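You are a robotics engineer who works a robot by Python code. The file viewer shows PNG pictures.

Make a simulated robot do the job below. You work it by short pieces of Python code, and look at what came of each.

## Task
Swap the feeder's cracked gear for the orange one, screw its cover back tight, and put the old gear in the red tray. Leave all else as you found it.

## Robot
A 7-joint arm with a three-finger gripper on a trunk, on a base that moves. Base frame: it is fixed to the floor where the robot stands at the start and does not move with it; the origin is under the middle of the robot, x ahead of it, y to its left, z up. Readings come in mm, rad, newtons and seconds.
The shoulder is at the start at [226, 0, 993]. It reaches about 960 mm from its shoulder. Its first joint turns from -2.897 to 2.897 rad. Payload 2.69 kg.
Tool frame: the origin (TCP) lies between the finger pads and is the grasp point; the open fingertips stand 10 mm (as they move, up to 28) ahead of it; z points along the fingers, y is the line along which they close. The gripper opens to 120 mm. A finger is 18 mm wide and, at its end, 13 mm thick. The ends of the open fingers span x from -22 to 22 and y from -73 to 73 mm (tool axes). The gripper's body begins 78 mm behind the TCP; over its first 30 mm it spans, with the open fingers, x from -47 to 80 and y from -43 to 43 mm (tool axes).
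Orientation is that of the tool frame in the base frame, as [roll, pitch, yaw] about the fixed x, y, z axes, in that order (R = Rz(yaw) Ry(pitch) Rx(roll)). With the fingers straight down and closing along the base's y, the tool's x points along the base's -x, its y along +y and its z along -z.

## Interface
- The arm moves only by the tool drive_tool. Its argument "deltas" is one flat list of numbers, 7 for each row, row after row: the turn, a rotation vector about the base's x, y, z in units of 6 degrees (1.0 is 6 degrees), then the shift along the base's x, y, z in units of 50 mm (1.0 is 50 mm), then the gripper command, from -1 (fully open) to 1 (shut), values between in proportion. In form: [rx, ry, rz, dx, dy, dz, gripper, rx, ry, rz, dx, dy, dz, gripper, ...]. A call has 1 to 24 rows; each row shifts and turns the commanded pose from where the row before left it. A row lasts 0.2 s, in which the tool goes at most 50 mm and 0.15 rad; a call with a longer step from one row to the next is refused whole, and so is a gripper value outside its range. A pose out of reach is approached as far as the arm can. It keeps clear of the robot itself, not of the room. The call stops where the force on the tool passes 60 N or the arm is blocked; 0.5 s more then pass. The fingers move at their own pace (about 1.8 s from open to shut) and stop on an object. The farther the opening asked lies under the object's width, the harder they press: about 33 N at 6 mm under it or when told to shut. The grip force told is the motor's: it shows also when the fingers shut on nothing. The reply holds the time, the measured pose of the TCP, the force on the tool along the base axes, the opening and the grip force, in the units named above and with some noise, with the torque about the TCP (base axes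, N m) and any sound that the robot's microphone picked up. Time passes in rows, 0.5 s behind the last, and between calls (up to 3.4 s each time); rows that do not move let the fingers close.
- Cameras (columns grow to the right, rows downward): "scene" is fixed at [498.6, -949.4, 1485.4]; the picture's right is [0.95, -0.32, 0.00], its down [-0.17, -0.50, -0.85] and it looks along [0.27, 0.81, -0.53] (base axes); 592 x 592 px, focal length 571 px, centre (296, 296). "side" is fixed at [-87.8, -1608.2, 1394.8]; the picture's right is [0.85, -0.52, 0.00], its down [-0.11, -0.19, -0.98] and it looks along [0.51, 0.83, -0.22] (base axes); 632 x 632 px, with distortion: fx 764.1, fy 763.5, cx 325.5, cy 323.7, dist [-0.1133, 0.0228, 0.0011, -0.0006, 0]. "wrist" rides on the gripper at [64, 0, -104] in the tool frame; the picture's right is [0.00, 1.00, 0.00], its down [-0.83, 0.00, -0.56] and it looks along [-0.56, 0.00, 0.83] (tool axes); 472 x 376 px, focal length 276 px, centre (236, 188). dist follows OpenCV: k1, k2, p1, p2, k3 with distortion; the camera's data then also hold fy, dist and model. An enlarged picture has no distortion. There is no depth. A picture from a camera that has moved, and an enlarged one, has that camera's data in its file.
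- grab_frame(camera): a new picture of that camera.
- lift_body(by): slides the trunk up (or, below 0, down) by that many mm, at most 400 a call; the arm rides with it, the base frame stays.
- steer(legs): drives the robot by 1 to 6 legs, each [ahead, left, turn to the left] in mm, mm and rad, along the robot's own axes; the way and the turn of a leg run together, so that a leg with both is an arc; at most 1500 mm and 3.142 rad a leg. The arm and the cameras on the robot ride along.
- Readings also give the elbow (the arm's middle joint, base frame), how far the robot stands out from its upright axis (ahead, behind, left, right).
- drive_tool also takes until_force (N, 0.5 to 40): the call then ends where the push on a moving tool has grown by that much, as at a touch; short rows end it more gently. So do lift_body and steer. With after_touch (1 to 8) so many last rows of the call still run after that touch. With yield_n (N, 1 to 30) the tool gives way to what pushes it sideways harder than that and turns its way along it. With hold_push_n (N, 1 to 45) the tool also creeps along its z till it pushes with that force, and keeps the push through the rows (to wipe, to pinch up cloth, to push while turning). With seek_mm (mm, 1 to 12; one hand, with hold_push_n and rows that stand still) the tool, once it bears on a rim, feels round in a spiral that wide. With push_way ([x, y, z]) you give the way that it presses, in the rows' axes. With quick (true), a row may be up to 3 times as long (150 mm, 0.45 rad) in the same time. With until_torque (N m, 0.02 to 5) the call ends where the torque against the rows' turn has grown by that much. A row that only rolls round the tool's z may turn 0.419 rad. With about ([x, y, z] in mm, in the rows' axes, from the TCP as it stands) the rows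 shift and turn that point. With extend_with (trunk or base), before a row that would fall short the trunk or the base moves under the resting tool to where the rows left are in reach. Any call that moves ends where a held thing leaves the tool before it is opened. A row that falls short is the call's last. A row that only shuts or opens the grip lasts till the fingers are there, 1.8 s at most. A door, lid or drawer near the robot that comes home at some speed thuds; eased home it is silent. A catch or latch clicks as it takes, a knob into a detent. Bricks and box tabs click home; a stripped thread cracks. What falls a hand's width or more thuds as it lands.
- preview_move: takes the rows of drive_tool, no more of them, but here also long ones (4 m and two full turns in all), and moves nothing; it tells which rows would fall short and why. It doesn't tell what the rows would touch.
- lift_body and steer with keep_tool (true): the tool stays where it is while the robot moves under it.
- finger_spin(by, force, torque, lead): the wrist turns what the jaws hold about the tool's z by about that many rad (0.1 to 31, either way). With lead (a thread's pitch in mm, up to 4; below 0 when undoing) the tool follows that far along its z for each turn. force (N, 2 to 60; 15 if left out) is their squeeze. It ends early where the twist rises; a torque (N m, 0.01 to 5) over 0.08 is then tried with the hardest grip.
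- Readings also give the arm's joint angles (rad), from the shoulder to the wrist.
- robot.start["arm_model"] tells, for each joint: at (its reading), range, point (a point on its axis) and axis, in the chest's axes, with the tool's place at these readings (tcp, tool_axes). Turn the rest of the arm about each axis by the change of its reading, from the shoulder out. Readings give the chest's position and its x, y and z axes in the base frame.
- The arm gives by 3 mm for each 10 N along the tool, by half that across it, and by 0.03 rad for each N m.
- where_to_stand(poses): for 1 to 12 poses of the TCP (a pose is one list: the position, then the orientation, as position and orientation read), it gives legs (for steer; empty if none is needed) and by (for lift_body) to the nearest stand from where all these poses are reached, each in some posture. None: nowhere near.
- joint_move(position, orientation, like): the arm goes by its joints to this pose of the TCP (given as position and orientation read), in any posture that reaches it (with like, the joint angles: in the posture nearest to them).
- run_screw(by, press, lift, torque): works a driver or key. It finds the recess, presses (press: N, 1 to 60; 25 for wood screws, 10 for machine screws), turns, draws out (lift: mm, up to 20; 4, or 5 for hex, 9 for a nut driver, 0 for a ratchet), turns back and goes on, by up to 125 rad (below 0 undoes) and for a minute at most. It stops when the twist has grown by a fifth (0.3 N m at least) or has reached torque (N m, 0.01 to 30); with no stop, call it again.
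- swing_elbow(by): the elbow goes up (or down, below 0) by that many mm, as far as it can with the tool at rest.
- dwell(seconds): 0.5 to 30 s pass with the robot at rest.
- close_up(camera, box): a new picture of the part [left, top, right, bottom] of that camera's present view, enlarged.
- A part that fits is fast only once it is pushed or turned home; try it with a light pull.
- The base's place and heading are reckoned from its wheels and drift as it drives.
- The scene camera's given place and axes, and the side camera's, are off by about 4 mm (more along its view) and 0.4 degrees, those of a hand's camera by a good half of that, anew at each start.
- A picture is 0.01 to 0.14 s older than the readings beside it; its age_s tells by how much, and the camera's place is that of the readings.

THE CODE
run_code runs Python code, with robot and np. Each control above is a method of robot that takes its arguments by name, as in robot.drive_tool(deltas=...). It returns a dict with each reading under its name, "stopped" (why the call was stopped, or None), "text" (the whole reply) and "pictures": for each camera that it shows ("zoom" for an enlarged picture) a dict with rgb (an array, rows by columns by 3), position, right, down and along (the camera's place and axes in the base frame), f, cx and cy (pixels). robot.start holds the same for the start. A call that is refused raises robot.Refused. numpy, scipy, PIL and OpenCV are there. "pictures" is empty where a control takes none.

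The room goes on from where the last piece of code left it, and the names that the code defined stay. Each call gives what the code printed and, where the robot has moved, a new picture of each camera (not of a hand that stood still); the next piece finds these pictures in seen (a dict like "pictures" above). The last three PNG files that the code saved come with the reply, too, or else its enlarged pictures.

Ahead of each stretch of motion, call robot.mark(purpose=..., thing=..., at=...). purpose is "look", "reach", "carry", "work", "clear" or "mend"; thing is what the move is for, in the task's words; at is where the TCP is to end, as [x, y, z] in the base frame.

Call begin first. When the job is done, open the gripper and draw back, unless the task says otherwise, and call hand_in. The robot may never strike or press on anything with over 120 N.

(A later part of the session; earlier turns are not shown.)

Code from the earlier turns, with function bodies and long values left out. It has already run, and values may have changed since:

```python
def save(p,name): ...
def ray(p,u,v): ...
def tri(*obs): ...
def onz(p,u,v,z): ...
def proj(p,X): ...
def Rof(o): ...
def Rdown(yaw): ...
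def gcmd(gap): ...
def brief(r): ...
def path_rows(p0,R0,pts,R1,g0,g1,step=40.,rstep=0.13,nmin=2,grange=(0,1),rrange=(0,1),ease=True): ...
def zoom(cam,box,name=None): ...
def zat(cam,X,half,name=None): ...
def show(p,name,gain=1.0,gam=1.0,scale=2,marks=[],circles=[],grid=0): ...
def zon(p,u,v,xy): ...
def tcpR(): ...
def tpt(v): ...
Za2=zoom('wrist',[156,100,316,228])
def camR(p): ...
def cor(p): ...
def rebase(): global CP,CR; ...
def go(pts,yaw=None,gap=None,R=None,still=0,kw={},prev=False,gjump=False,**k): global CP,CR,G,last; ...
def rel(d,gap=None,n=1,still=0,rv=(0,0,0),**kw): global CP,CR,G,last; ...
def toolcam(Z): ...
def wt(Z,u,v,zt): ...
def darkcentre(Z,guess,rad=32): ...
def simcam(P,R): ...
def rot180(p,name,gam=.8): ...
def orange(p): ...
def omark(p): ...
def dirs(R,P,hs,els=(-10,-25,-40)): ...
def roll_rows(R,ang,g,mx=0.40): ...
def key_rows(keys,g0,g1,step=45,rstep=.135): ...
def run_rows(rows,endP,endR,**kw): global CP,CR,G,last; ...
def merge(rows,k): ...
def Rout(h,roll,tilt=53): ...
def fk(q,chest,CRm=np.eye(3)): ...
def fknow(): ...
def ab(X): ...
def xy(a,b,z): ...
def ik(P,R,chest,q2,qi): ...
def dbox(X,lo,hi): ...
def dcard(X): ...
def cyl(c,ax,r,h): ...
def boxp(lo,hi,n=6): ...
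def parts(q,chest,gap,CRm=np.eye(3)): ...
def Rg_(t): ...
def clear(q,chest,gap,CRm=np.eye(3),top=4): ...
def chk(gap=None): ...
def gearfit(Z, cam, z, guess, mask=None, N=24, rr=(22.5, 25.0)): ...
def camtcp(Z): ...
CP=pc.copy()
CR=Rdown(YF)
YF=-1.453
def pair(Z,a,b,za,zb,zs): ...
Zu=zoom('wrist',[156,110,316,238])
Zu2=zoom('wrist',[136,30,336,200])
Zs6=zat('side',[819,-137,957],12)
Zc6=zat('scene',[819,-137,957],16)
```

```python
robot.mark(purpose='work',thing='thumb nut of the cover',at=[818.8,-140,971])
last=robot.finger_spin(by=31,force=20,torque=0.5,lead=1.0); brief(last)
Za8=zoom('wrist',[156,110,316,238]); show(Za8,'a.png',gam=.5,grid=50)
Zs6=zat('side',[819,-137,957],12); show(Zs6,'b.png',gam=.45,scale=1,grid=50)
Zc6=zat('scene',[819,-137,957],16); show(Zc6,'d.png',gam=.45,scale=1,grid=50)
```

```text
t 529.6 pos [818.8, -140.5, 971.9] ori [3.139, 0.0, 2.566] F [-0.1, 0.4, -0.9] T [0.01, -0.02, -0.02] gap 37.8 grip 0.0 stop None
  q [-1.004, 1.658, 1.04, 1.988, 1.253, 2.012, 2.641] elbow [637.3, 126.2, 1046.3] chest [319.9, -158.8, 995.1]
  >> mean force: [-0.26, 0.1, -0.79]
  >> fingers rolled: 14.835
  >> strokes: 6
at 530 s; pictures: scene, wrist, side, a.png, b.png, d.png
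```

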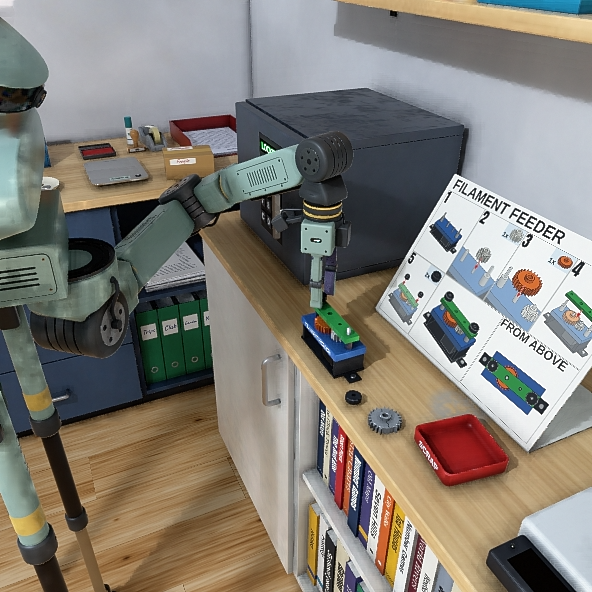

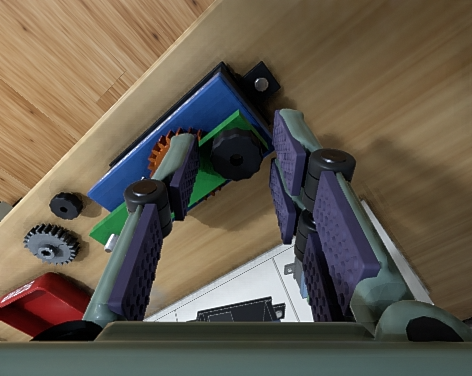

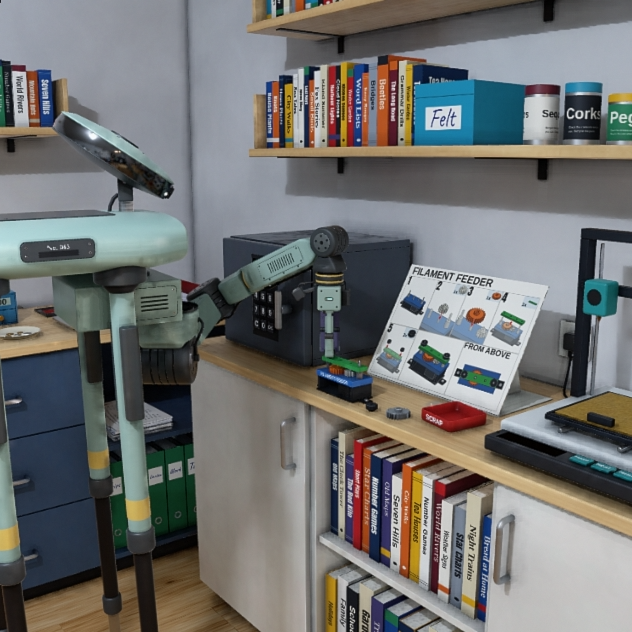

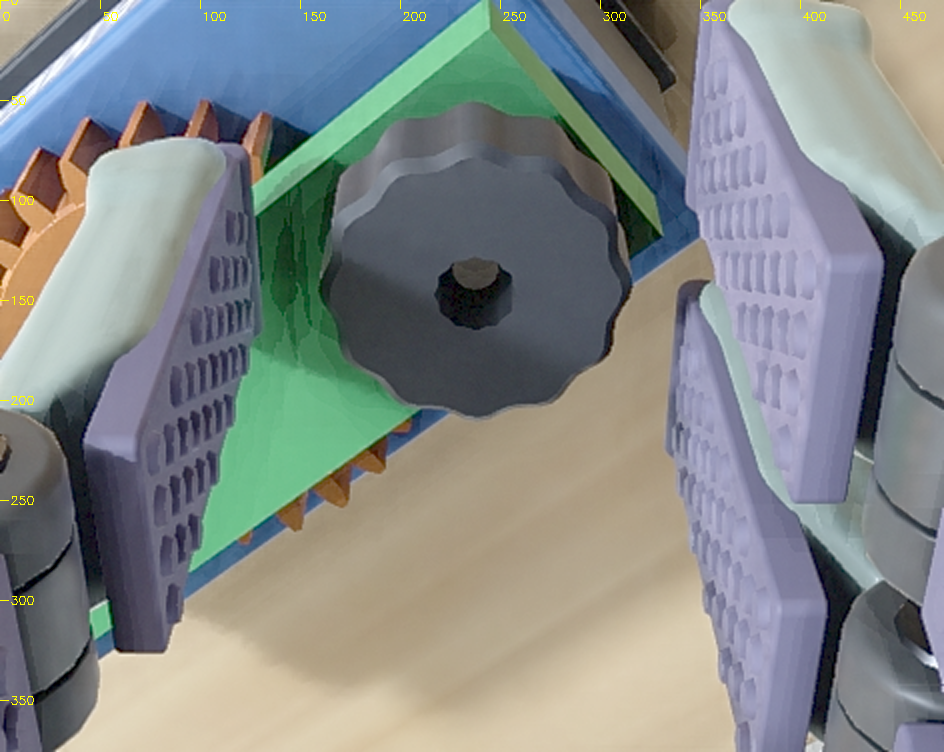

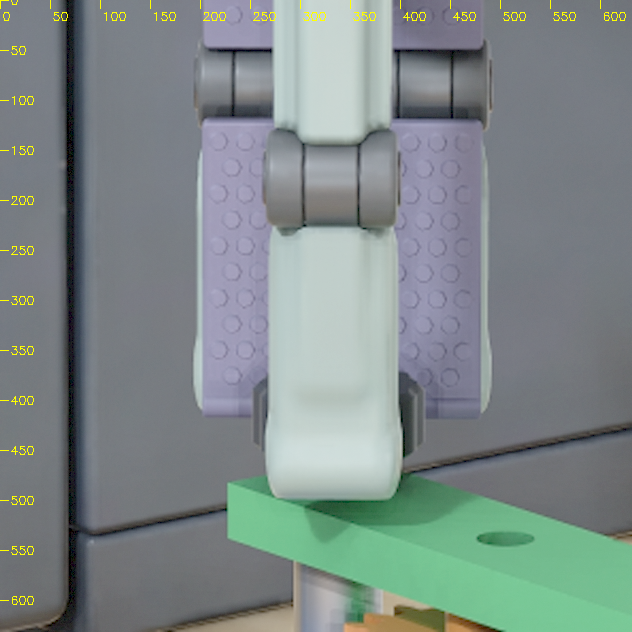

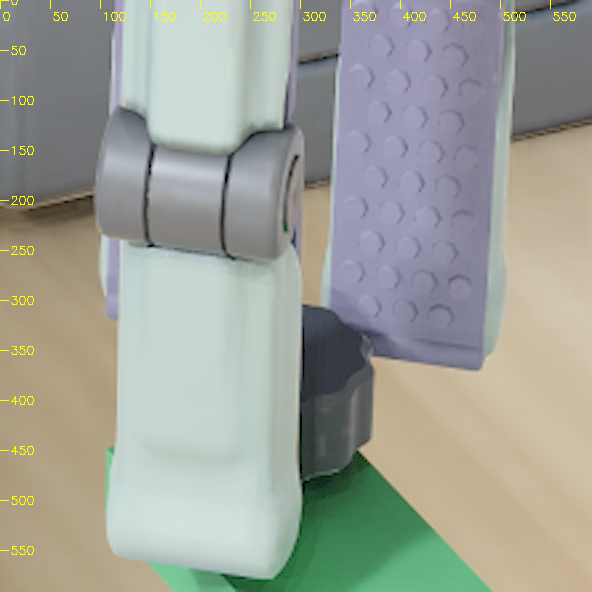

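```python
chk()
last=robot.finger_spin(by=20,force=20,torque=0.5,lead=1.0); brief(last); chk()
Za8=zoom('wrist',[156,110,316,238]); show(Za8,'a.png',gam=.5,grid=50)
Zs6=zat('side',[819,-137,957],12); show(Zs6,'b.png',gam=.45,scale=1,grid=50)
Zc6=zat('scene',[819,-137,957],16); show(Zc6,'d.png',gam=.45,scale=1,grid=50)
```

```text
clear [(0, 'fing-feeder'), (49, 'fore-safe'), (99, 'body-feeder'), (106, 'elbow-safe'), (109, 'cam-feeder')] ab [ 797.74 -231.93  971.9 ]
t 606.2 pos [818.1, -140.3, 968.9] ori [-3.139, -0.009, -2.629] F [0.4, 0.2, -0.7] T [0.03, 0.05, 0.02] gap 37.8 grip 0.0 stop the twist at the wrist rose to the torque asked for
  q [-1.054, 1.738, 1.105, 1.984, 1.199, 1.913, 1.593] elbow [620.0, 134.7, 1071.1] chest [319.8, -158.8, 995.1]
  >> mean force: [0.09, 0.04, -0.01]
  >> fingers rolled: 10.681
  >> strokes: 10
  >> stopped: the twist at the wrist rose to the torque asked for
  clear [(0, 'fing-feeder'), (53, 'fore-safe'), (95, 'body-feeder'), (106, 'cam-feeder'), (112, 'body-safe')] ab [ 797.06 -231.65  968.9 ]
at 606 s; pictures: scene, wrist, side, a.png, b.png, d.png
```

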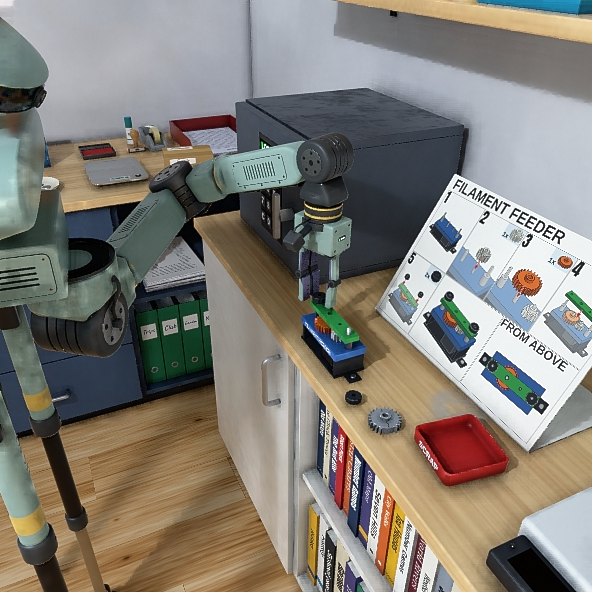

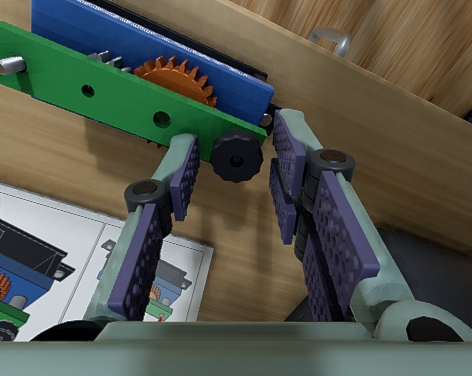

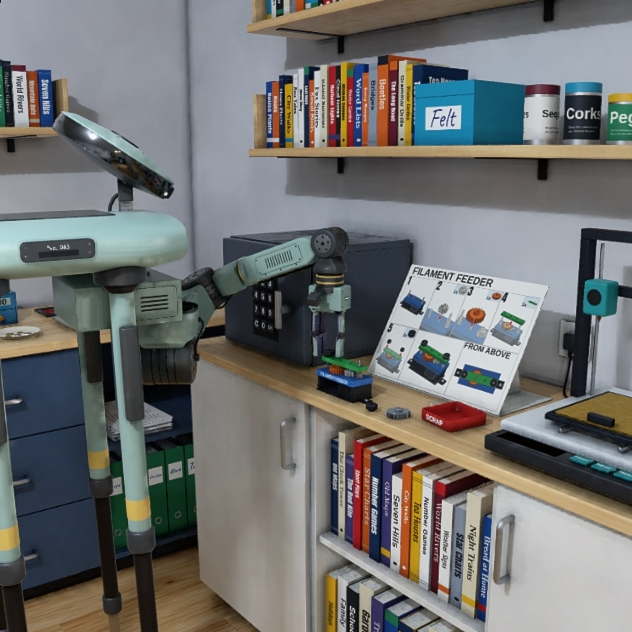

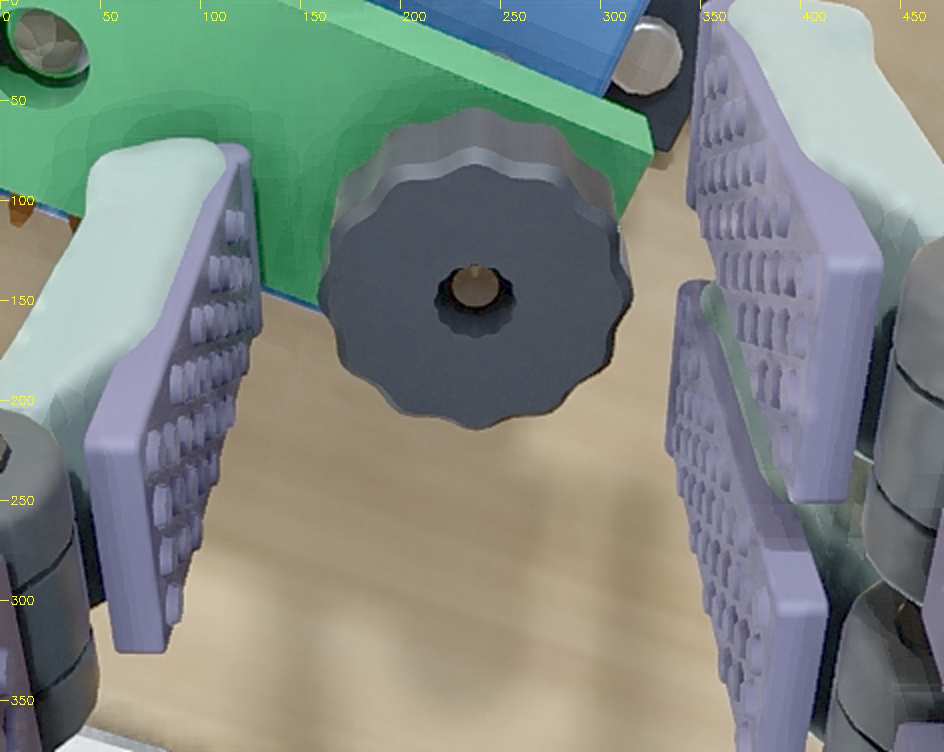

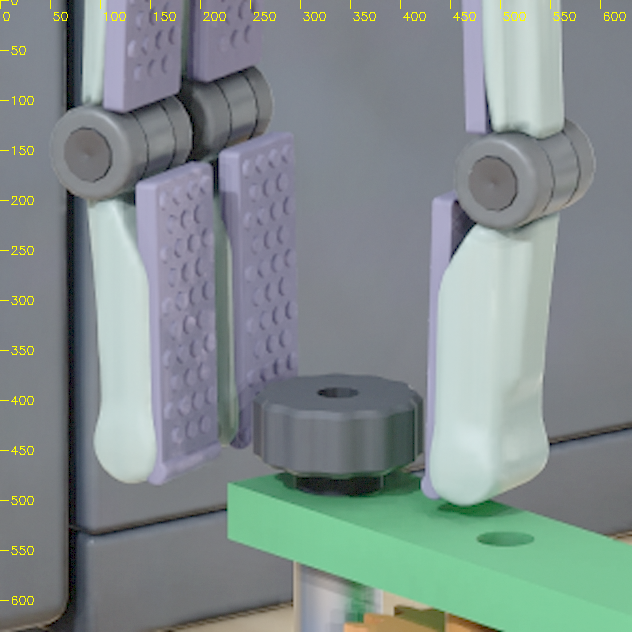

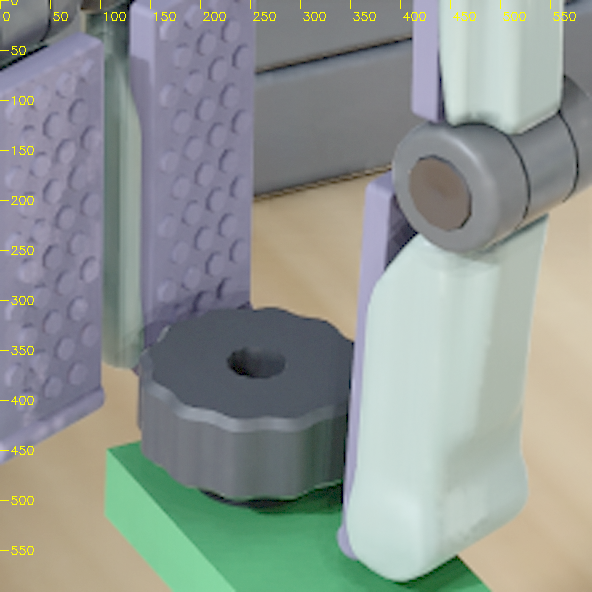

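```python
rebase(); G=gcmd(38)
n1=onz(dict(cor(Zu),f=276.3,cx=236,cy=188),371,172.5,873.8); print('nut1',n1)
robot.mark(purpose='reach',thing='second thumb nut of the cover',at=[n1[0],n1[1],893])
go([[818.1,-140.3,1000],[n1[0],n1[1]+12,995],[n1[0],n1[1]+0.8,950],[n1[0],n1[1]+0.8,893.5]],yaw=YF,step=28,rrange=(.1,.75))
Zu=zoom('wrist',[156,110,316,238]); show(Zu,'a.png',gam=.5,grid=50); print(camtcp(Zu)[0])
Zs7=zat('side',[826,-192,940],30); show(Zs7,'b.png',gam=.6,scale=1,grid=50)
```

```text
nut1 [ 808.41 -322.92  873.8 ]
t 609.8 pos [808.0, -321.5, 891.3] ori [-3.14, 0.002, -1.461] F [0.4, -0.8, -0.1] T [-0.04, 0.02, 0.03] gap 37.8 grip 0.1 stop None
  q [-0.668, 1.895, 1.41, 2.025, 1.211, 1.567, 0.08] elbow [709.1, 26.3, 1113.5] chest [319.2, -158.8, 996.8]
  >> joints allow a turn about the tool's z of: [2.967, -3.142]
  cmd [ 808.41 -322.12  893.5 ] err [-0.41  0.62 -2.2 ] tilt [ 2.17 -1.36 -8.  ]
[ 807.69 -321.85  892.19]
at 610 s; pictures: scene, wrist, side, a.png, b.png
```

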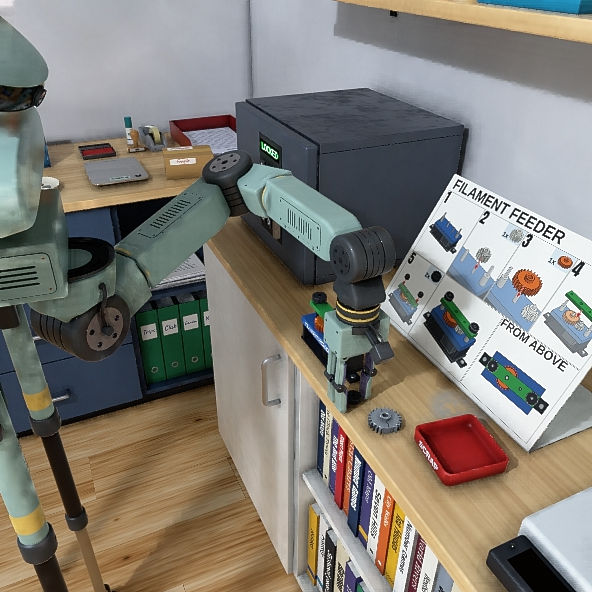

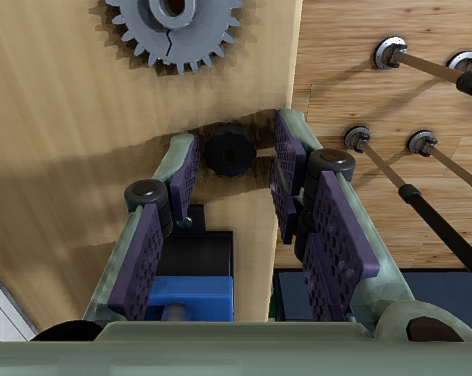

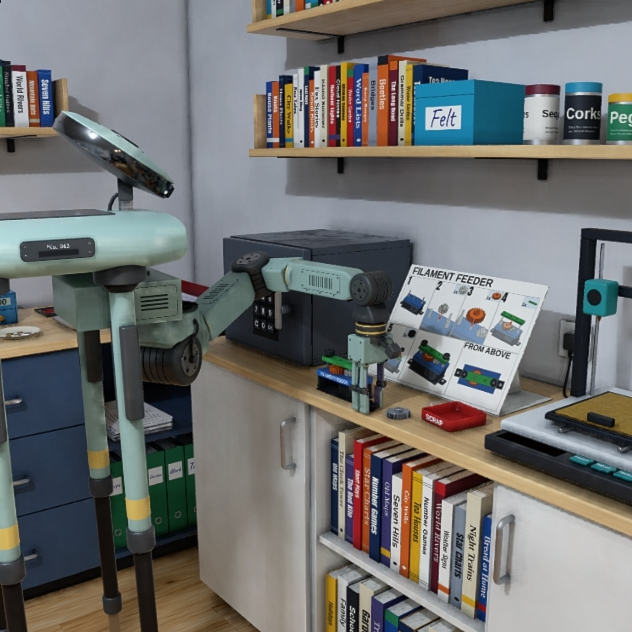

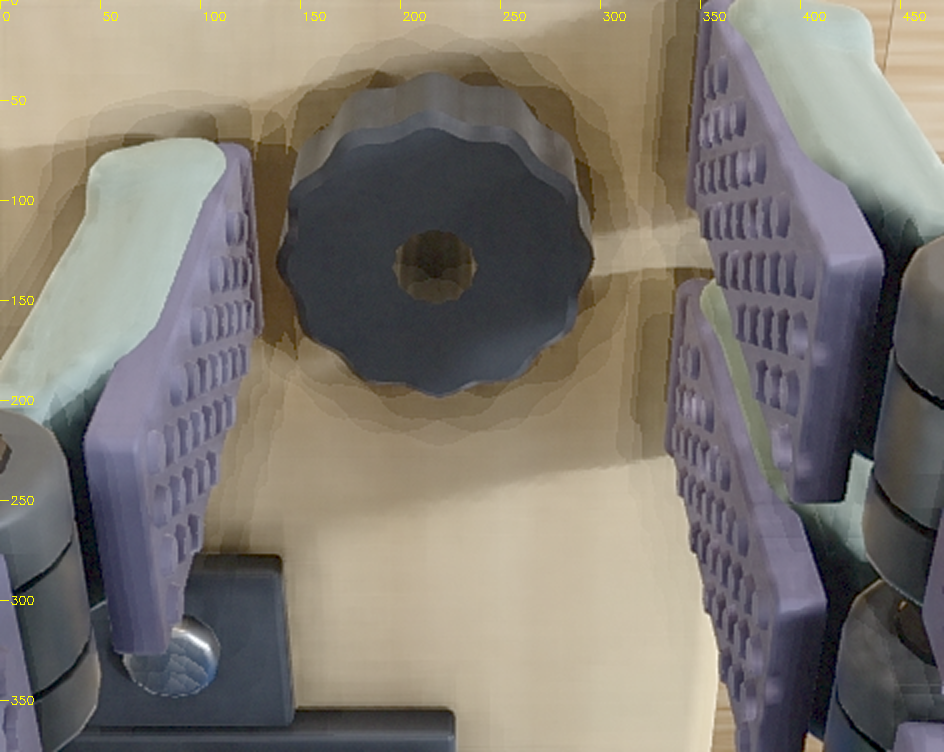

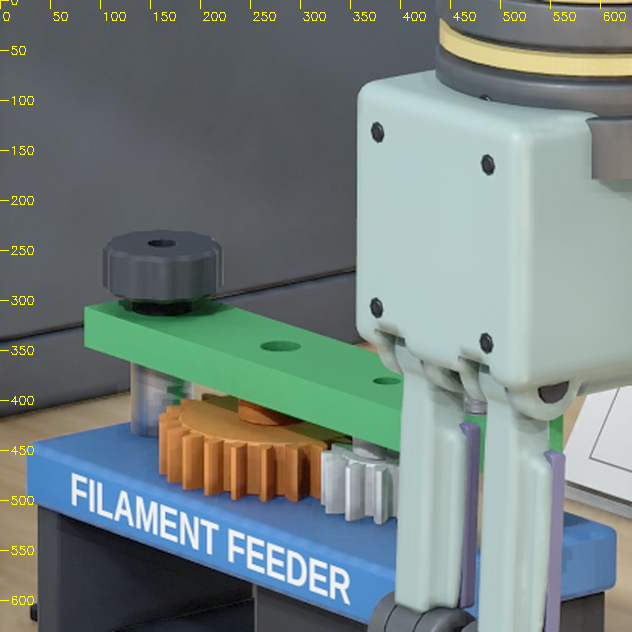

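```python
for zt in (16,17,18): print(wt(Zu,217.5,133,zt),np.linalg.norm(wt(Zu,138.5,131,zt+1)-wt(Zu,297,130,zt+1)))
t=wt(Zu,217.5,133,17); d=CR.apply([t[0]-.7,t[1]-.3,0])*.9
rel([d[0],d[1],1.2],gap=31,n=2); rel([0,0,0],gap=18)
Zu=zoom('wrist',[156,110,316,238]); show(Zu,'c.png',gam=.5,grid=50,scale=1)
robot.mark(purpose='carry',thing='second thumb nut of the cover',at=[831,-248.5,976])
go([[CP[0],CP[1],975],[818,-300,1000],[831,-248.5,999],[831,-248.5,989]],step=24)
Zu2=zoom('wrist',[136,90,336,250]); show(Zu2,'a.png',gam=.6,grid=50)
Zs6=zat('side',[831,-246,957],12); show(Zs6,'b.png',gam=.45,scale=1,grid=50)
Zc6=zat('scene',[831,-246,957],16); show(Zc6,'d.png',gam=.45,scale=1,grid=50)
print(camtcp(Zu2)[0])
```

```text
[ 4.19 -3.03 16.  ] 26.971246698675934
[ 3.68 -3.05 17.  ] 27.18858148271039
[ 3.17 -3.08 18.  ] 27.405916266744846
t 610.6 pos [812.4, -324.0, 892.1] ori [-3.141, 0.003, -1.451] F [-0.2, -0.2, 0.5] T [0.02, 0.0, 0.02] gap 30.8 grip 0.1 stop None
  q [-0.661, 1.897, 1.414, 2.011, 1.211, 1.571, 0.079] elbow [707.8, 22.2, 1117.9] chest [319.2, -158.8, 996.8]
  >> joints allow a turn about the tool's z of: [2.967, -3.142]
  cmd [ 811.72 -324.43  894.7 ] err [ 0.68  0.43 -2.6 ]
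t 611.8 pos [810.6, -323.9, 893.5] ori [-3.141, 0.003, -1.451] F [0.0, 0.2, 0.0] T [-0.01, -0.03, -0.04] gap 25.0 grip 32.0 stop None
  q [-0.661, 1.897, 1.412, 2.009, 1.21, 1.571, 0.079] elbow [707.2, 24.8, 1115.9] chest [319.3, -158.8, 996.8]
  >> mean force: [-0.18, 0.1, -0.08]
  >> joints allow a turn about the tool's z of: [2.967, -3.142]
  cmd [ 811.72 -324.43  894.7 ] err [-1.12  0.53 -1.2 ]
t 614.1 pos [831.2, -246.9, 989.9] ori [3.14, 0.003, -1.451] F [0.2, -0.1, 0.4] T [0.01, 0.03, -0.03] gap 25.0 grip 31.9 stop None
  q [-0.833, 1.95, 1.218, 1.888, 1.094, 1.761, 0.283] elbow [667.7, 60.1, 1138.0] chest [319.2, -158.8, 996.8]
  >> joints allow a turn about the tool's z of: [2.793, -3.316]
  cmd [ 831.  -248.5  989. ] err [0.2 1.6 0.9] tilt [2.79 1.94 2.  ]
[ 830.89 -245.95  989.29]
at 614 s; pictures: scene, wrist, side, a.png, b.png, d.png
```

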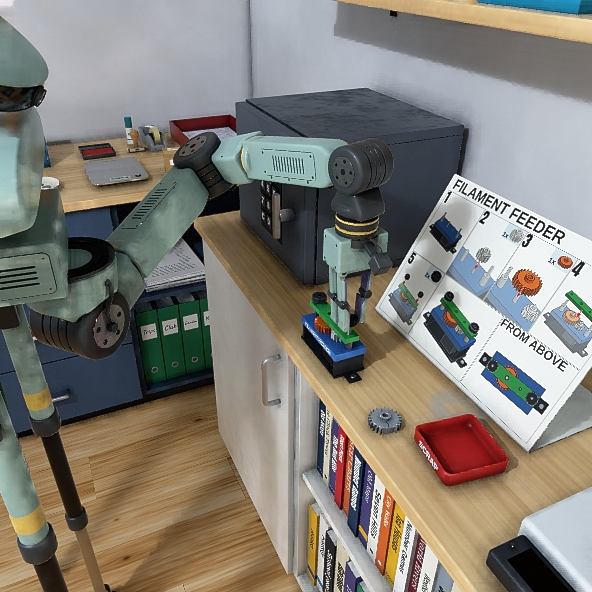

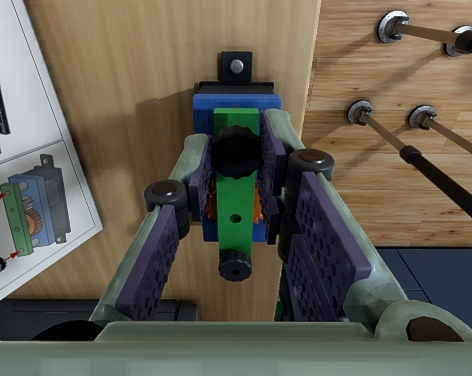

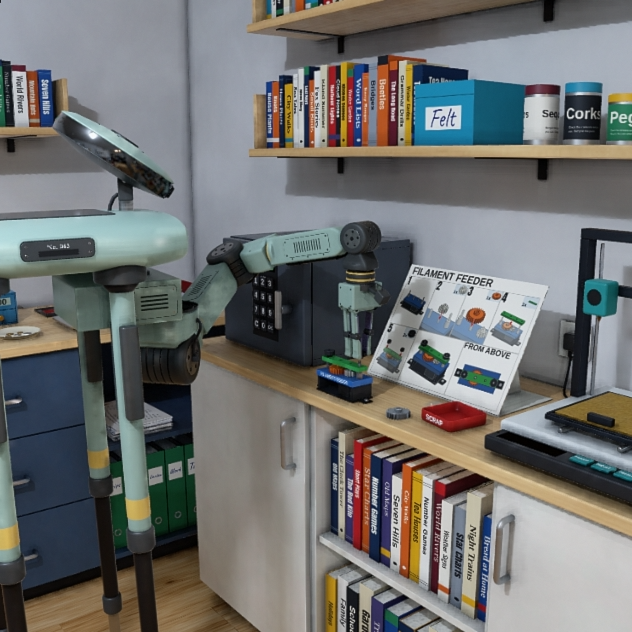

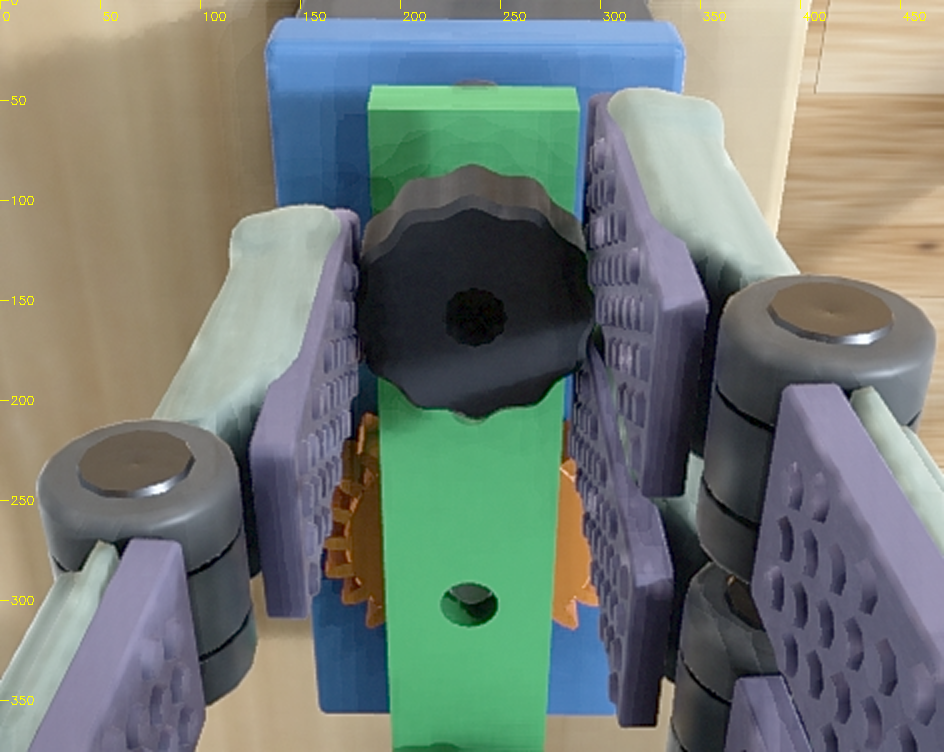

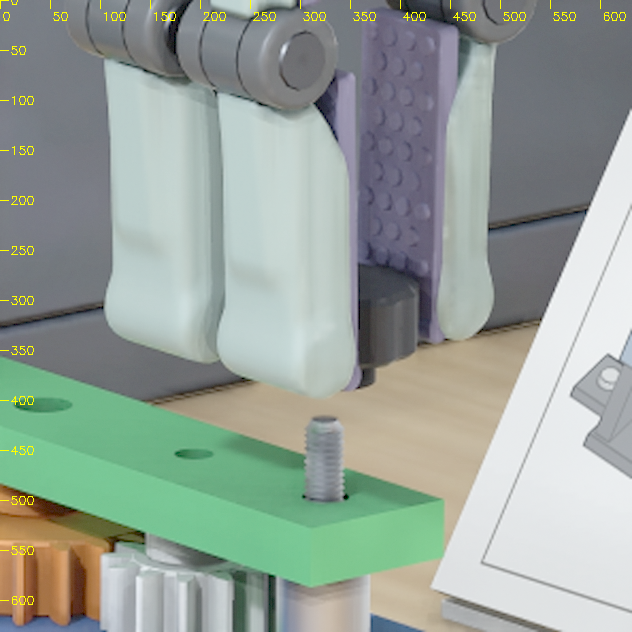

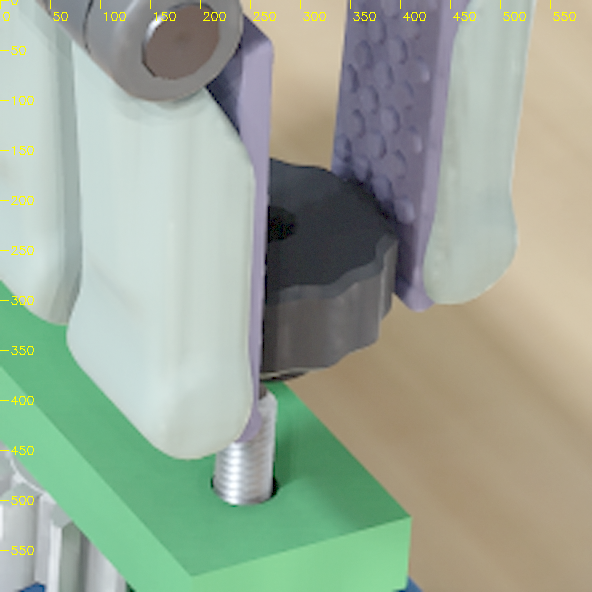

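```python
zz=camtcp(Za2)[0][2]; n0=wt(Za2,231.5,124.7,zz-952.8); e0=wt(Za2,231.5,33.5,zz-937.5); h0=wt(Za2,232.5,356,zz-937.5); print('ref',zz,n0,e0,h0,np.linalg.norm(e0-h0))
for z in (988,989,990,991):
    e=wt(Zu2,237,55,z-937.5); h=wt(Zu2,234.5,302,z-937.5); f=(e0[0]-n0[0])/(e0[0]-h0[0]); print(z,e,h,np.linalg.norm(e-h),'stud',e+(h-e)*f)
print('nut',wt(Zu2,237.5,158.5,18.3),np.linalg.norm(wt(Zu2,237.5,97,19.3)-wt(Zu2,237.5,208.5,19.3)),'post',wt(Zu2,238,41,989.5-909))
```

```text
ref 983.1329263140458 [ 4.59 -0.73 30.33] [16.52 -0.76 45.63] [-64.07  -0.76  45.63] 80.58985080443314
988 [13.73  0.35 50.5 ] [-65.65  -0.37  50.5 ] 79.37969687430491 stud [ 1.98  0.24 50.5 ]
989 [13.39  0.35 51.5 ] [-66.49  -0.38  51.5 ] 79.88337515396421 stud [ 1.57  0.24 51.5 ]
990 [13.05  0.35 52.5 ] [-67.33  -0.38  52.5 ] 80.3870534336235 stud [ 1.15  0.24 52.5 ]
991 [12.71  0.35 53.5 ] [-68.17  -0.38  53.5 ] 80.8907317132828 stud [ 0.74  0.24 53.5 ]
nut [ 1.79  0.42 18.3 ] 27.020757779774137 post [ 7.74  0.68 80.5 ]
at 614 s; pictures: none, as the robot has not moved
```

```python
rel([-0.4,0.6,-3],n=1)
rel([0,0,-14],n=7,until_force=4)
Zu2=zoom('wrist',[136,90,336,250]); show(Zu2,'a.png',gam=.6,grid=50)
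Zs6=zat('side',[831,-246,957],12); show(Zs6,'b.png',gam=.45,scale=1,grid=50)
Zc6=zat('scene',[831,-246,957],16); show(Zc6,'d.png',gam=.45,scale=1,grid=50)
print(camtcp(Zu2)[0])
```

```text
t 614.5 pos [831.1, -246.9, 985.6] ori [-3.141, 0.003, -1.451] F [0.5, 0.4, -0.1] T [-0.01, 0.04, 0.02] gap 25.0 grip 31.9 stop None
  q [-0.833, 1.946, 1.223, 1.894, 1.098, 1.758, 0.281] elbow [666.1, 65.3, 1140.6] chest [319.3, -158.8, 996.8]
  >> joints allow a turn about the tool's z of: [2.793, -3.316]
  cmd [ 830.6 -247.9  986. ] err [ 0.5  1.  -0.4]
t 616.6 pos [831.9, -245.0, 974.6] ori [-3.141, 0.003, -1.451] F [-0.5, 0.8, 0.7] T [0.0, 0.03, 0.02] gap 25.0 grip 32.0 stop stopped in row 7: the force on the tool changed by as much as was asked; the commanded pose now lies on the row's line, as far along as the tool got
  q [-0.838, 1.932, 1.237, 1.915, 1.114, 1.742, 0.276] elbow [668.1, 65.0, 1131.0] chest [319.2, -158.8, 996.7]
  >> joints allow a turn about the tool's z of: [2.793, -3.316]
  >> stopped in row 7: the force on the tool changed by as much as was asked; the commanded pose now lies on the row's line, as far along as the tool got
  cmd [ 830.6 -247.9  974.6] err [1.3 2.9 0. ]
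[ 830.26 -246.02  975.54]
at 617 s; pictures: scene, wrist, side, a.png, b.png, d.png
```

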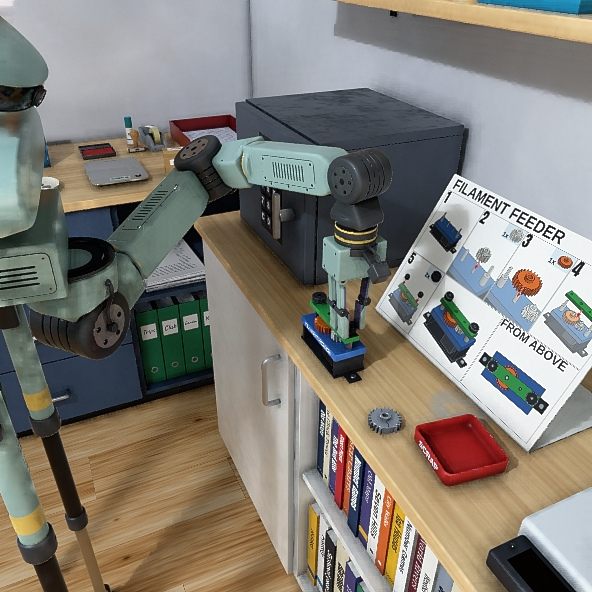

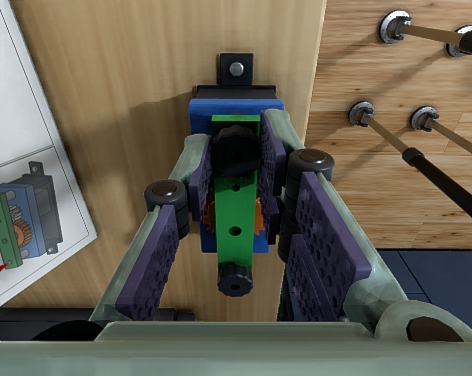

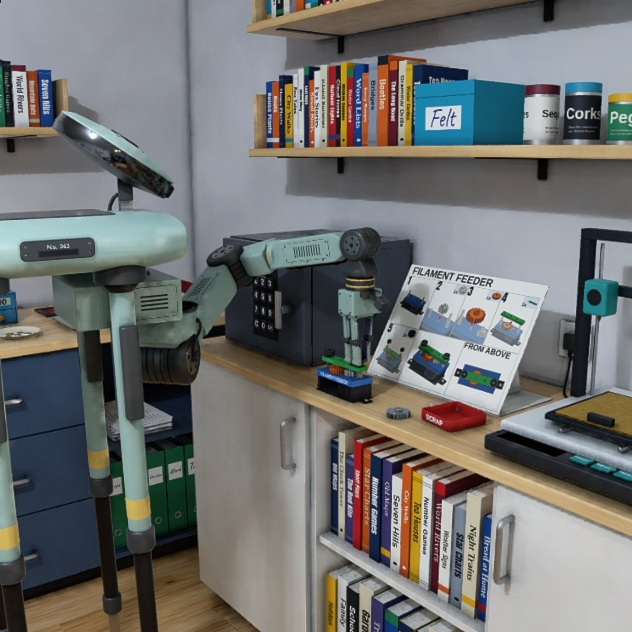

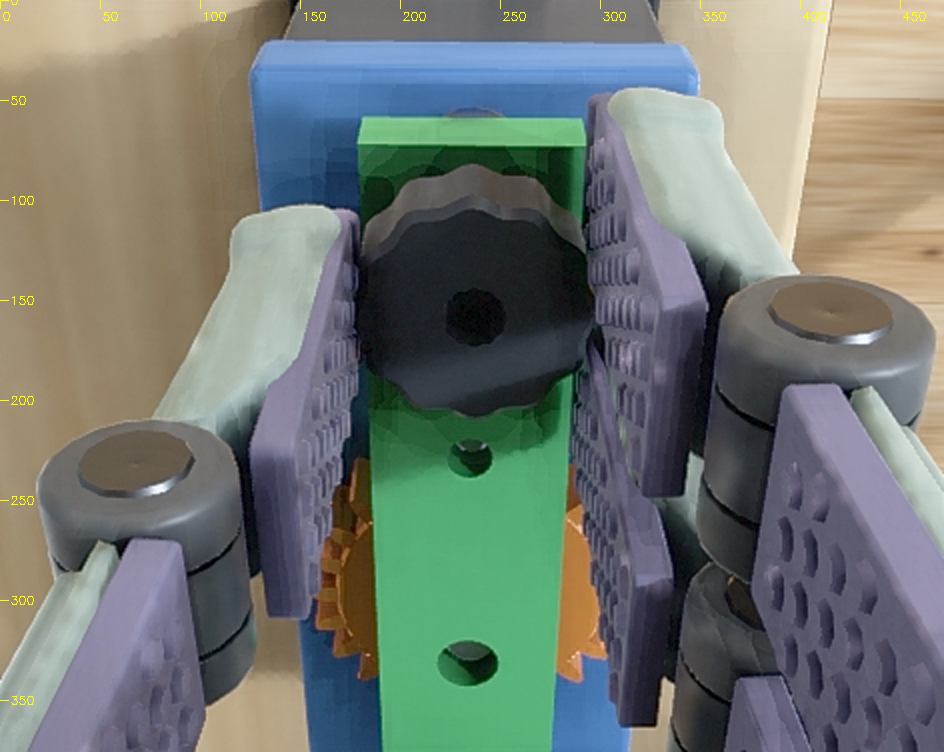

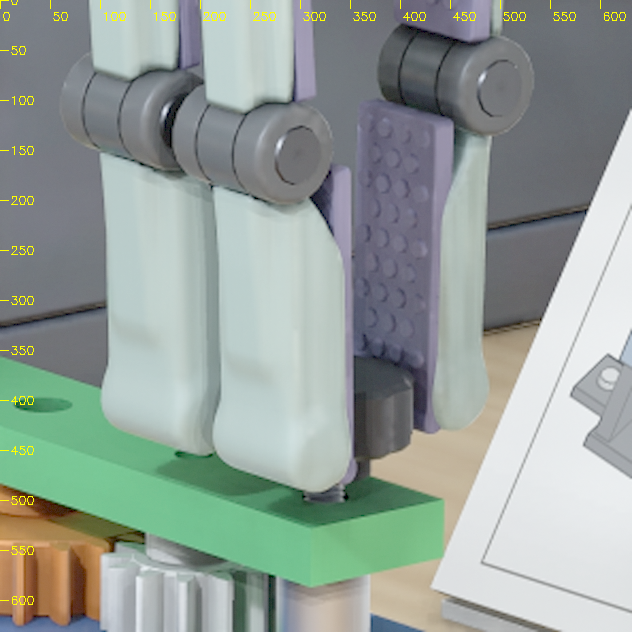

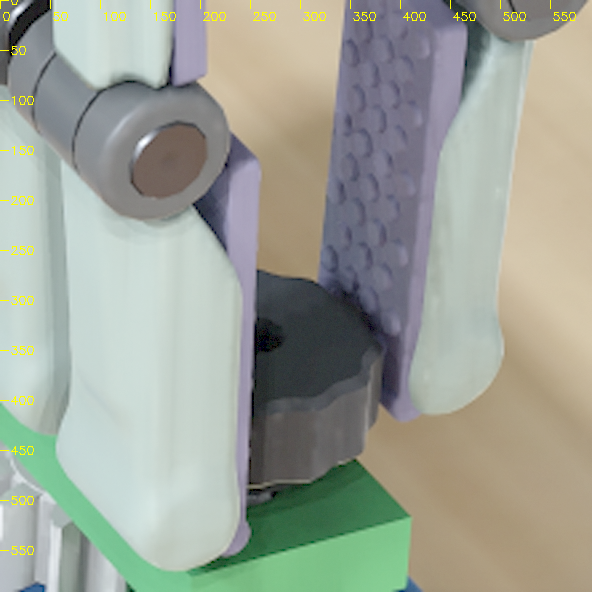

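```python
robot.mark(purpose='work',thing='second thumb nut of the cover',at=[831,-246,970])
tot=0
for i in range(3):
    last=robot.finger_spin(by=min(31,36-tot),force=20,torque=0.5,lead=1.0); brief(last); tot+=last['fingers rolled']
    Za8=zoom('wrist',[156,110,316,238]); uv=darkcentre(Za8,(236,145)); print('total',tot,uv)
    if last['stopped'] or np.hypot(uv[0]-237,uv[1]-145)>14 or tot>33 or last['position'][2]<967: break
show(Za8,'a.png',gam=.5,grid=50)
Zs6=zat('side',[831,-246,957],12); show(Zs6,'b.png',gam=.45,scale=1,grid=50)
Zc6=zat('scene',[831,-246,957],16); show(Zc6,'d.png',gam=.45,scale=1,grid=50)
```

```text
t 684.1 pos [830.1, -247.0, 969.3] ori [-3.127, -0.009, 2.374] F [-0.5, 0.1, -0.7] T [0.0, 0.02, 0.01] gap 37.8 grip 0.1 stop None
  q [-0.716, 1.656, 1.066, 1.915, 1.283, 2.009, 2.623] elbow [708.5, 52.1, 1045.2] chest [319.2, -158.8, 996.8]
  >> mean force: [0.1, 0.23, -0.09]
  >> fingers rolled: 21.293
  >> strokes: 8
total 21.293 (231.15116809116807, 153.84507122507122)
t 724.5 pos [831.8, -247.1, 966.8] ori [3.133, 0.007, -0.768] F [0.5, 0.7, -0.5] T [0.0, 0.03, 0.02] gap 37.6 grip 0.1 stop the twist at the wrist rose to the torque asked for
  q [-0.874, 2.051, 1.332, 1.918, 1.03, 1.614, -0.342] elbow [646.1, 62.4, 1168.1] chest [319.2, -158.8, 996.8]
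  >> mean force: [-0.12, 0.2, -0.08]
  >> fingers rolled: 4.485
  >> strokes: 5
  >> stopped: the twist at the wrist rose to the torque asked for
total 25.778 (236.19092503288033, 158.20320035072336)
at 725 s; pictures: scene, wrist, side, a.png, b.png, d.png
```

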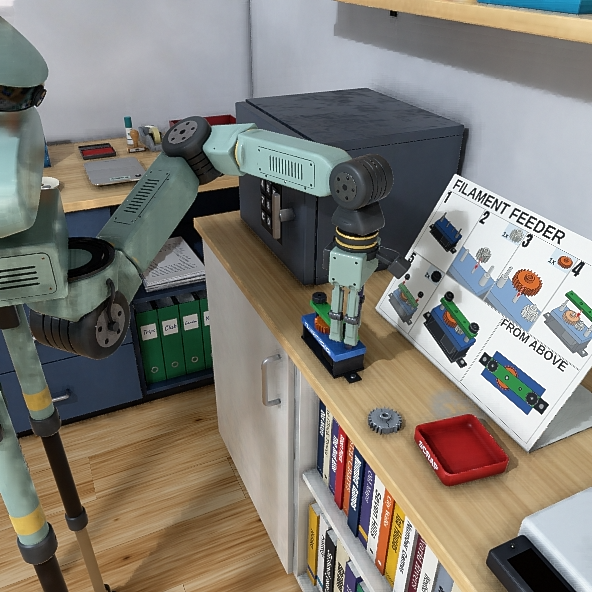

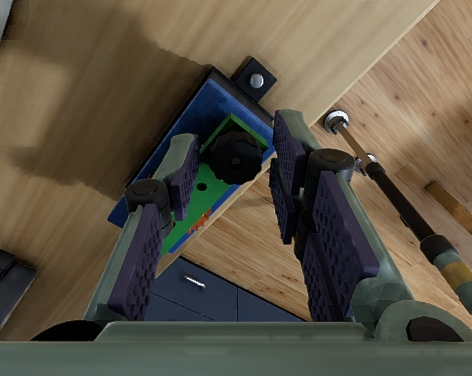

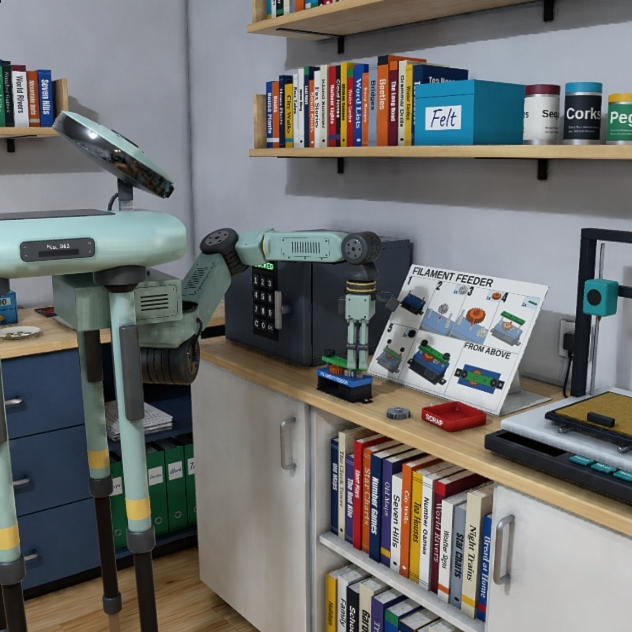

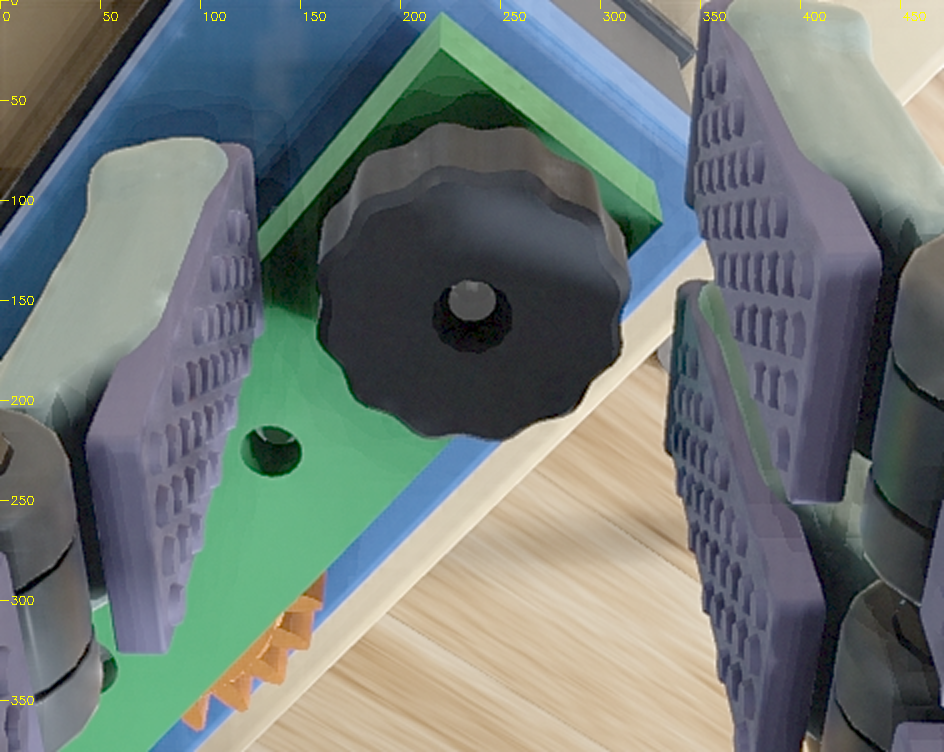

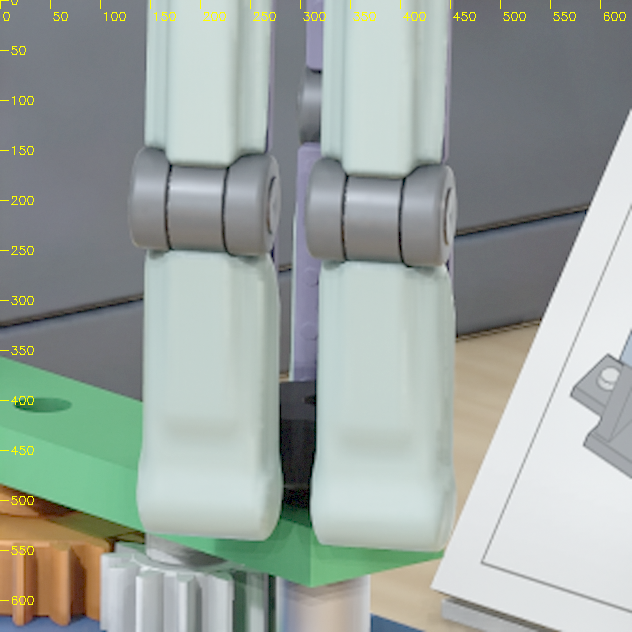

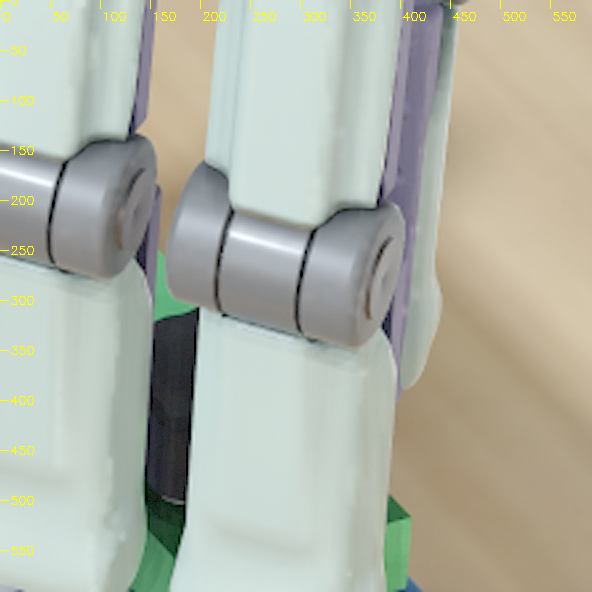

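```python
rebase(); G=gcmd(38)
robot.mark(purpose='reach',thing='old gear',at=[837,-384,891])
go([[831.8,-247.1,1000],[837,-372,992],[837,-384,950],[837,-384,905]],yaw=-1.474,gap=66,step=28,rrange=(.15,.8),grange=(.25,.7))
Zo5=zoom('wrist',[136,50,336,210]); show(Zo5,'a.png',gam=.7,grid=50); print(camtcp(Zo5)[0])
Zt1=zoom('scene',[405,392,515,502]); show(Zt1,'b.png',gam=.7,scale=1,grid=50)
Zt2=zoom('side',[410,375,495,460]); show(Zt2,'c.png',gam=.7,scale=1,grid=50)
```

```text
t 726.9 pos [836.3, -384.4, 903.3] ori [-3.14, -0.001, -1.475] F [0.2, 0.6, -0.1] T [-0.01, 0.0, 0.01] gap 66.0 grip 0.1 stop None
  q [-0.454, 1.841, 1.403, 1.826, 1.267, 1.66, 0.068] elbow [745.8, -40.4, 1097.5] chest [320.3, -158.6, 995.3]
  >> joints allow a turn about the tool's z of: [2.967, -3.142]
  cmd [ 837. -384.  905.] err [-0.7 -0.4 -1.7] tilt [-0.84 -1.68 -1.  ]
[ 837.28 -385.13  904.78]
at 727 s; pictures: scene, wrist, side, a.png, b.png, c.png
```

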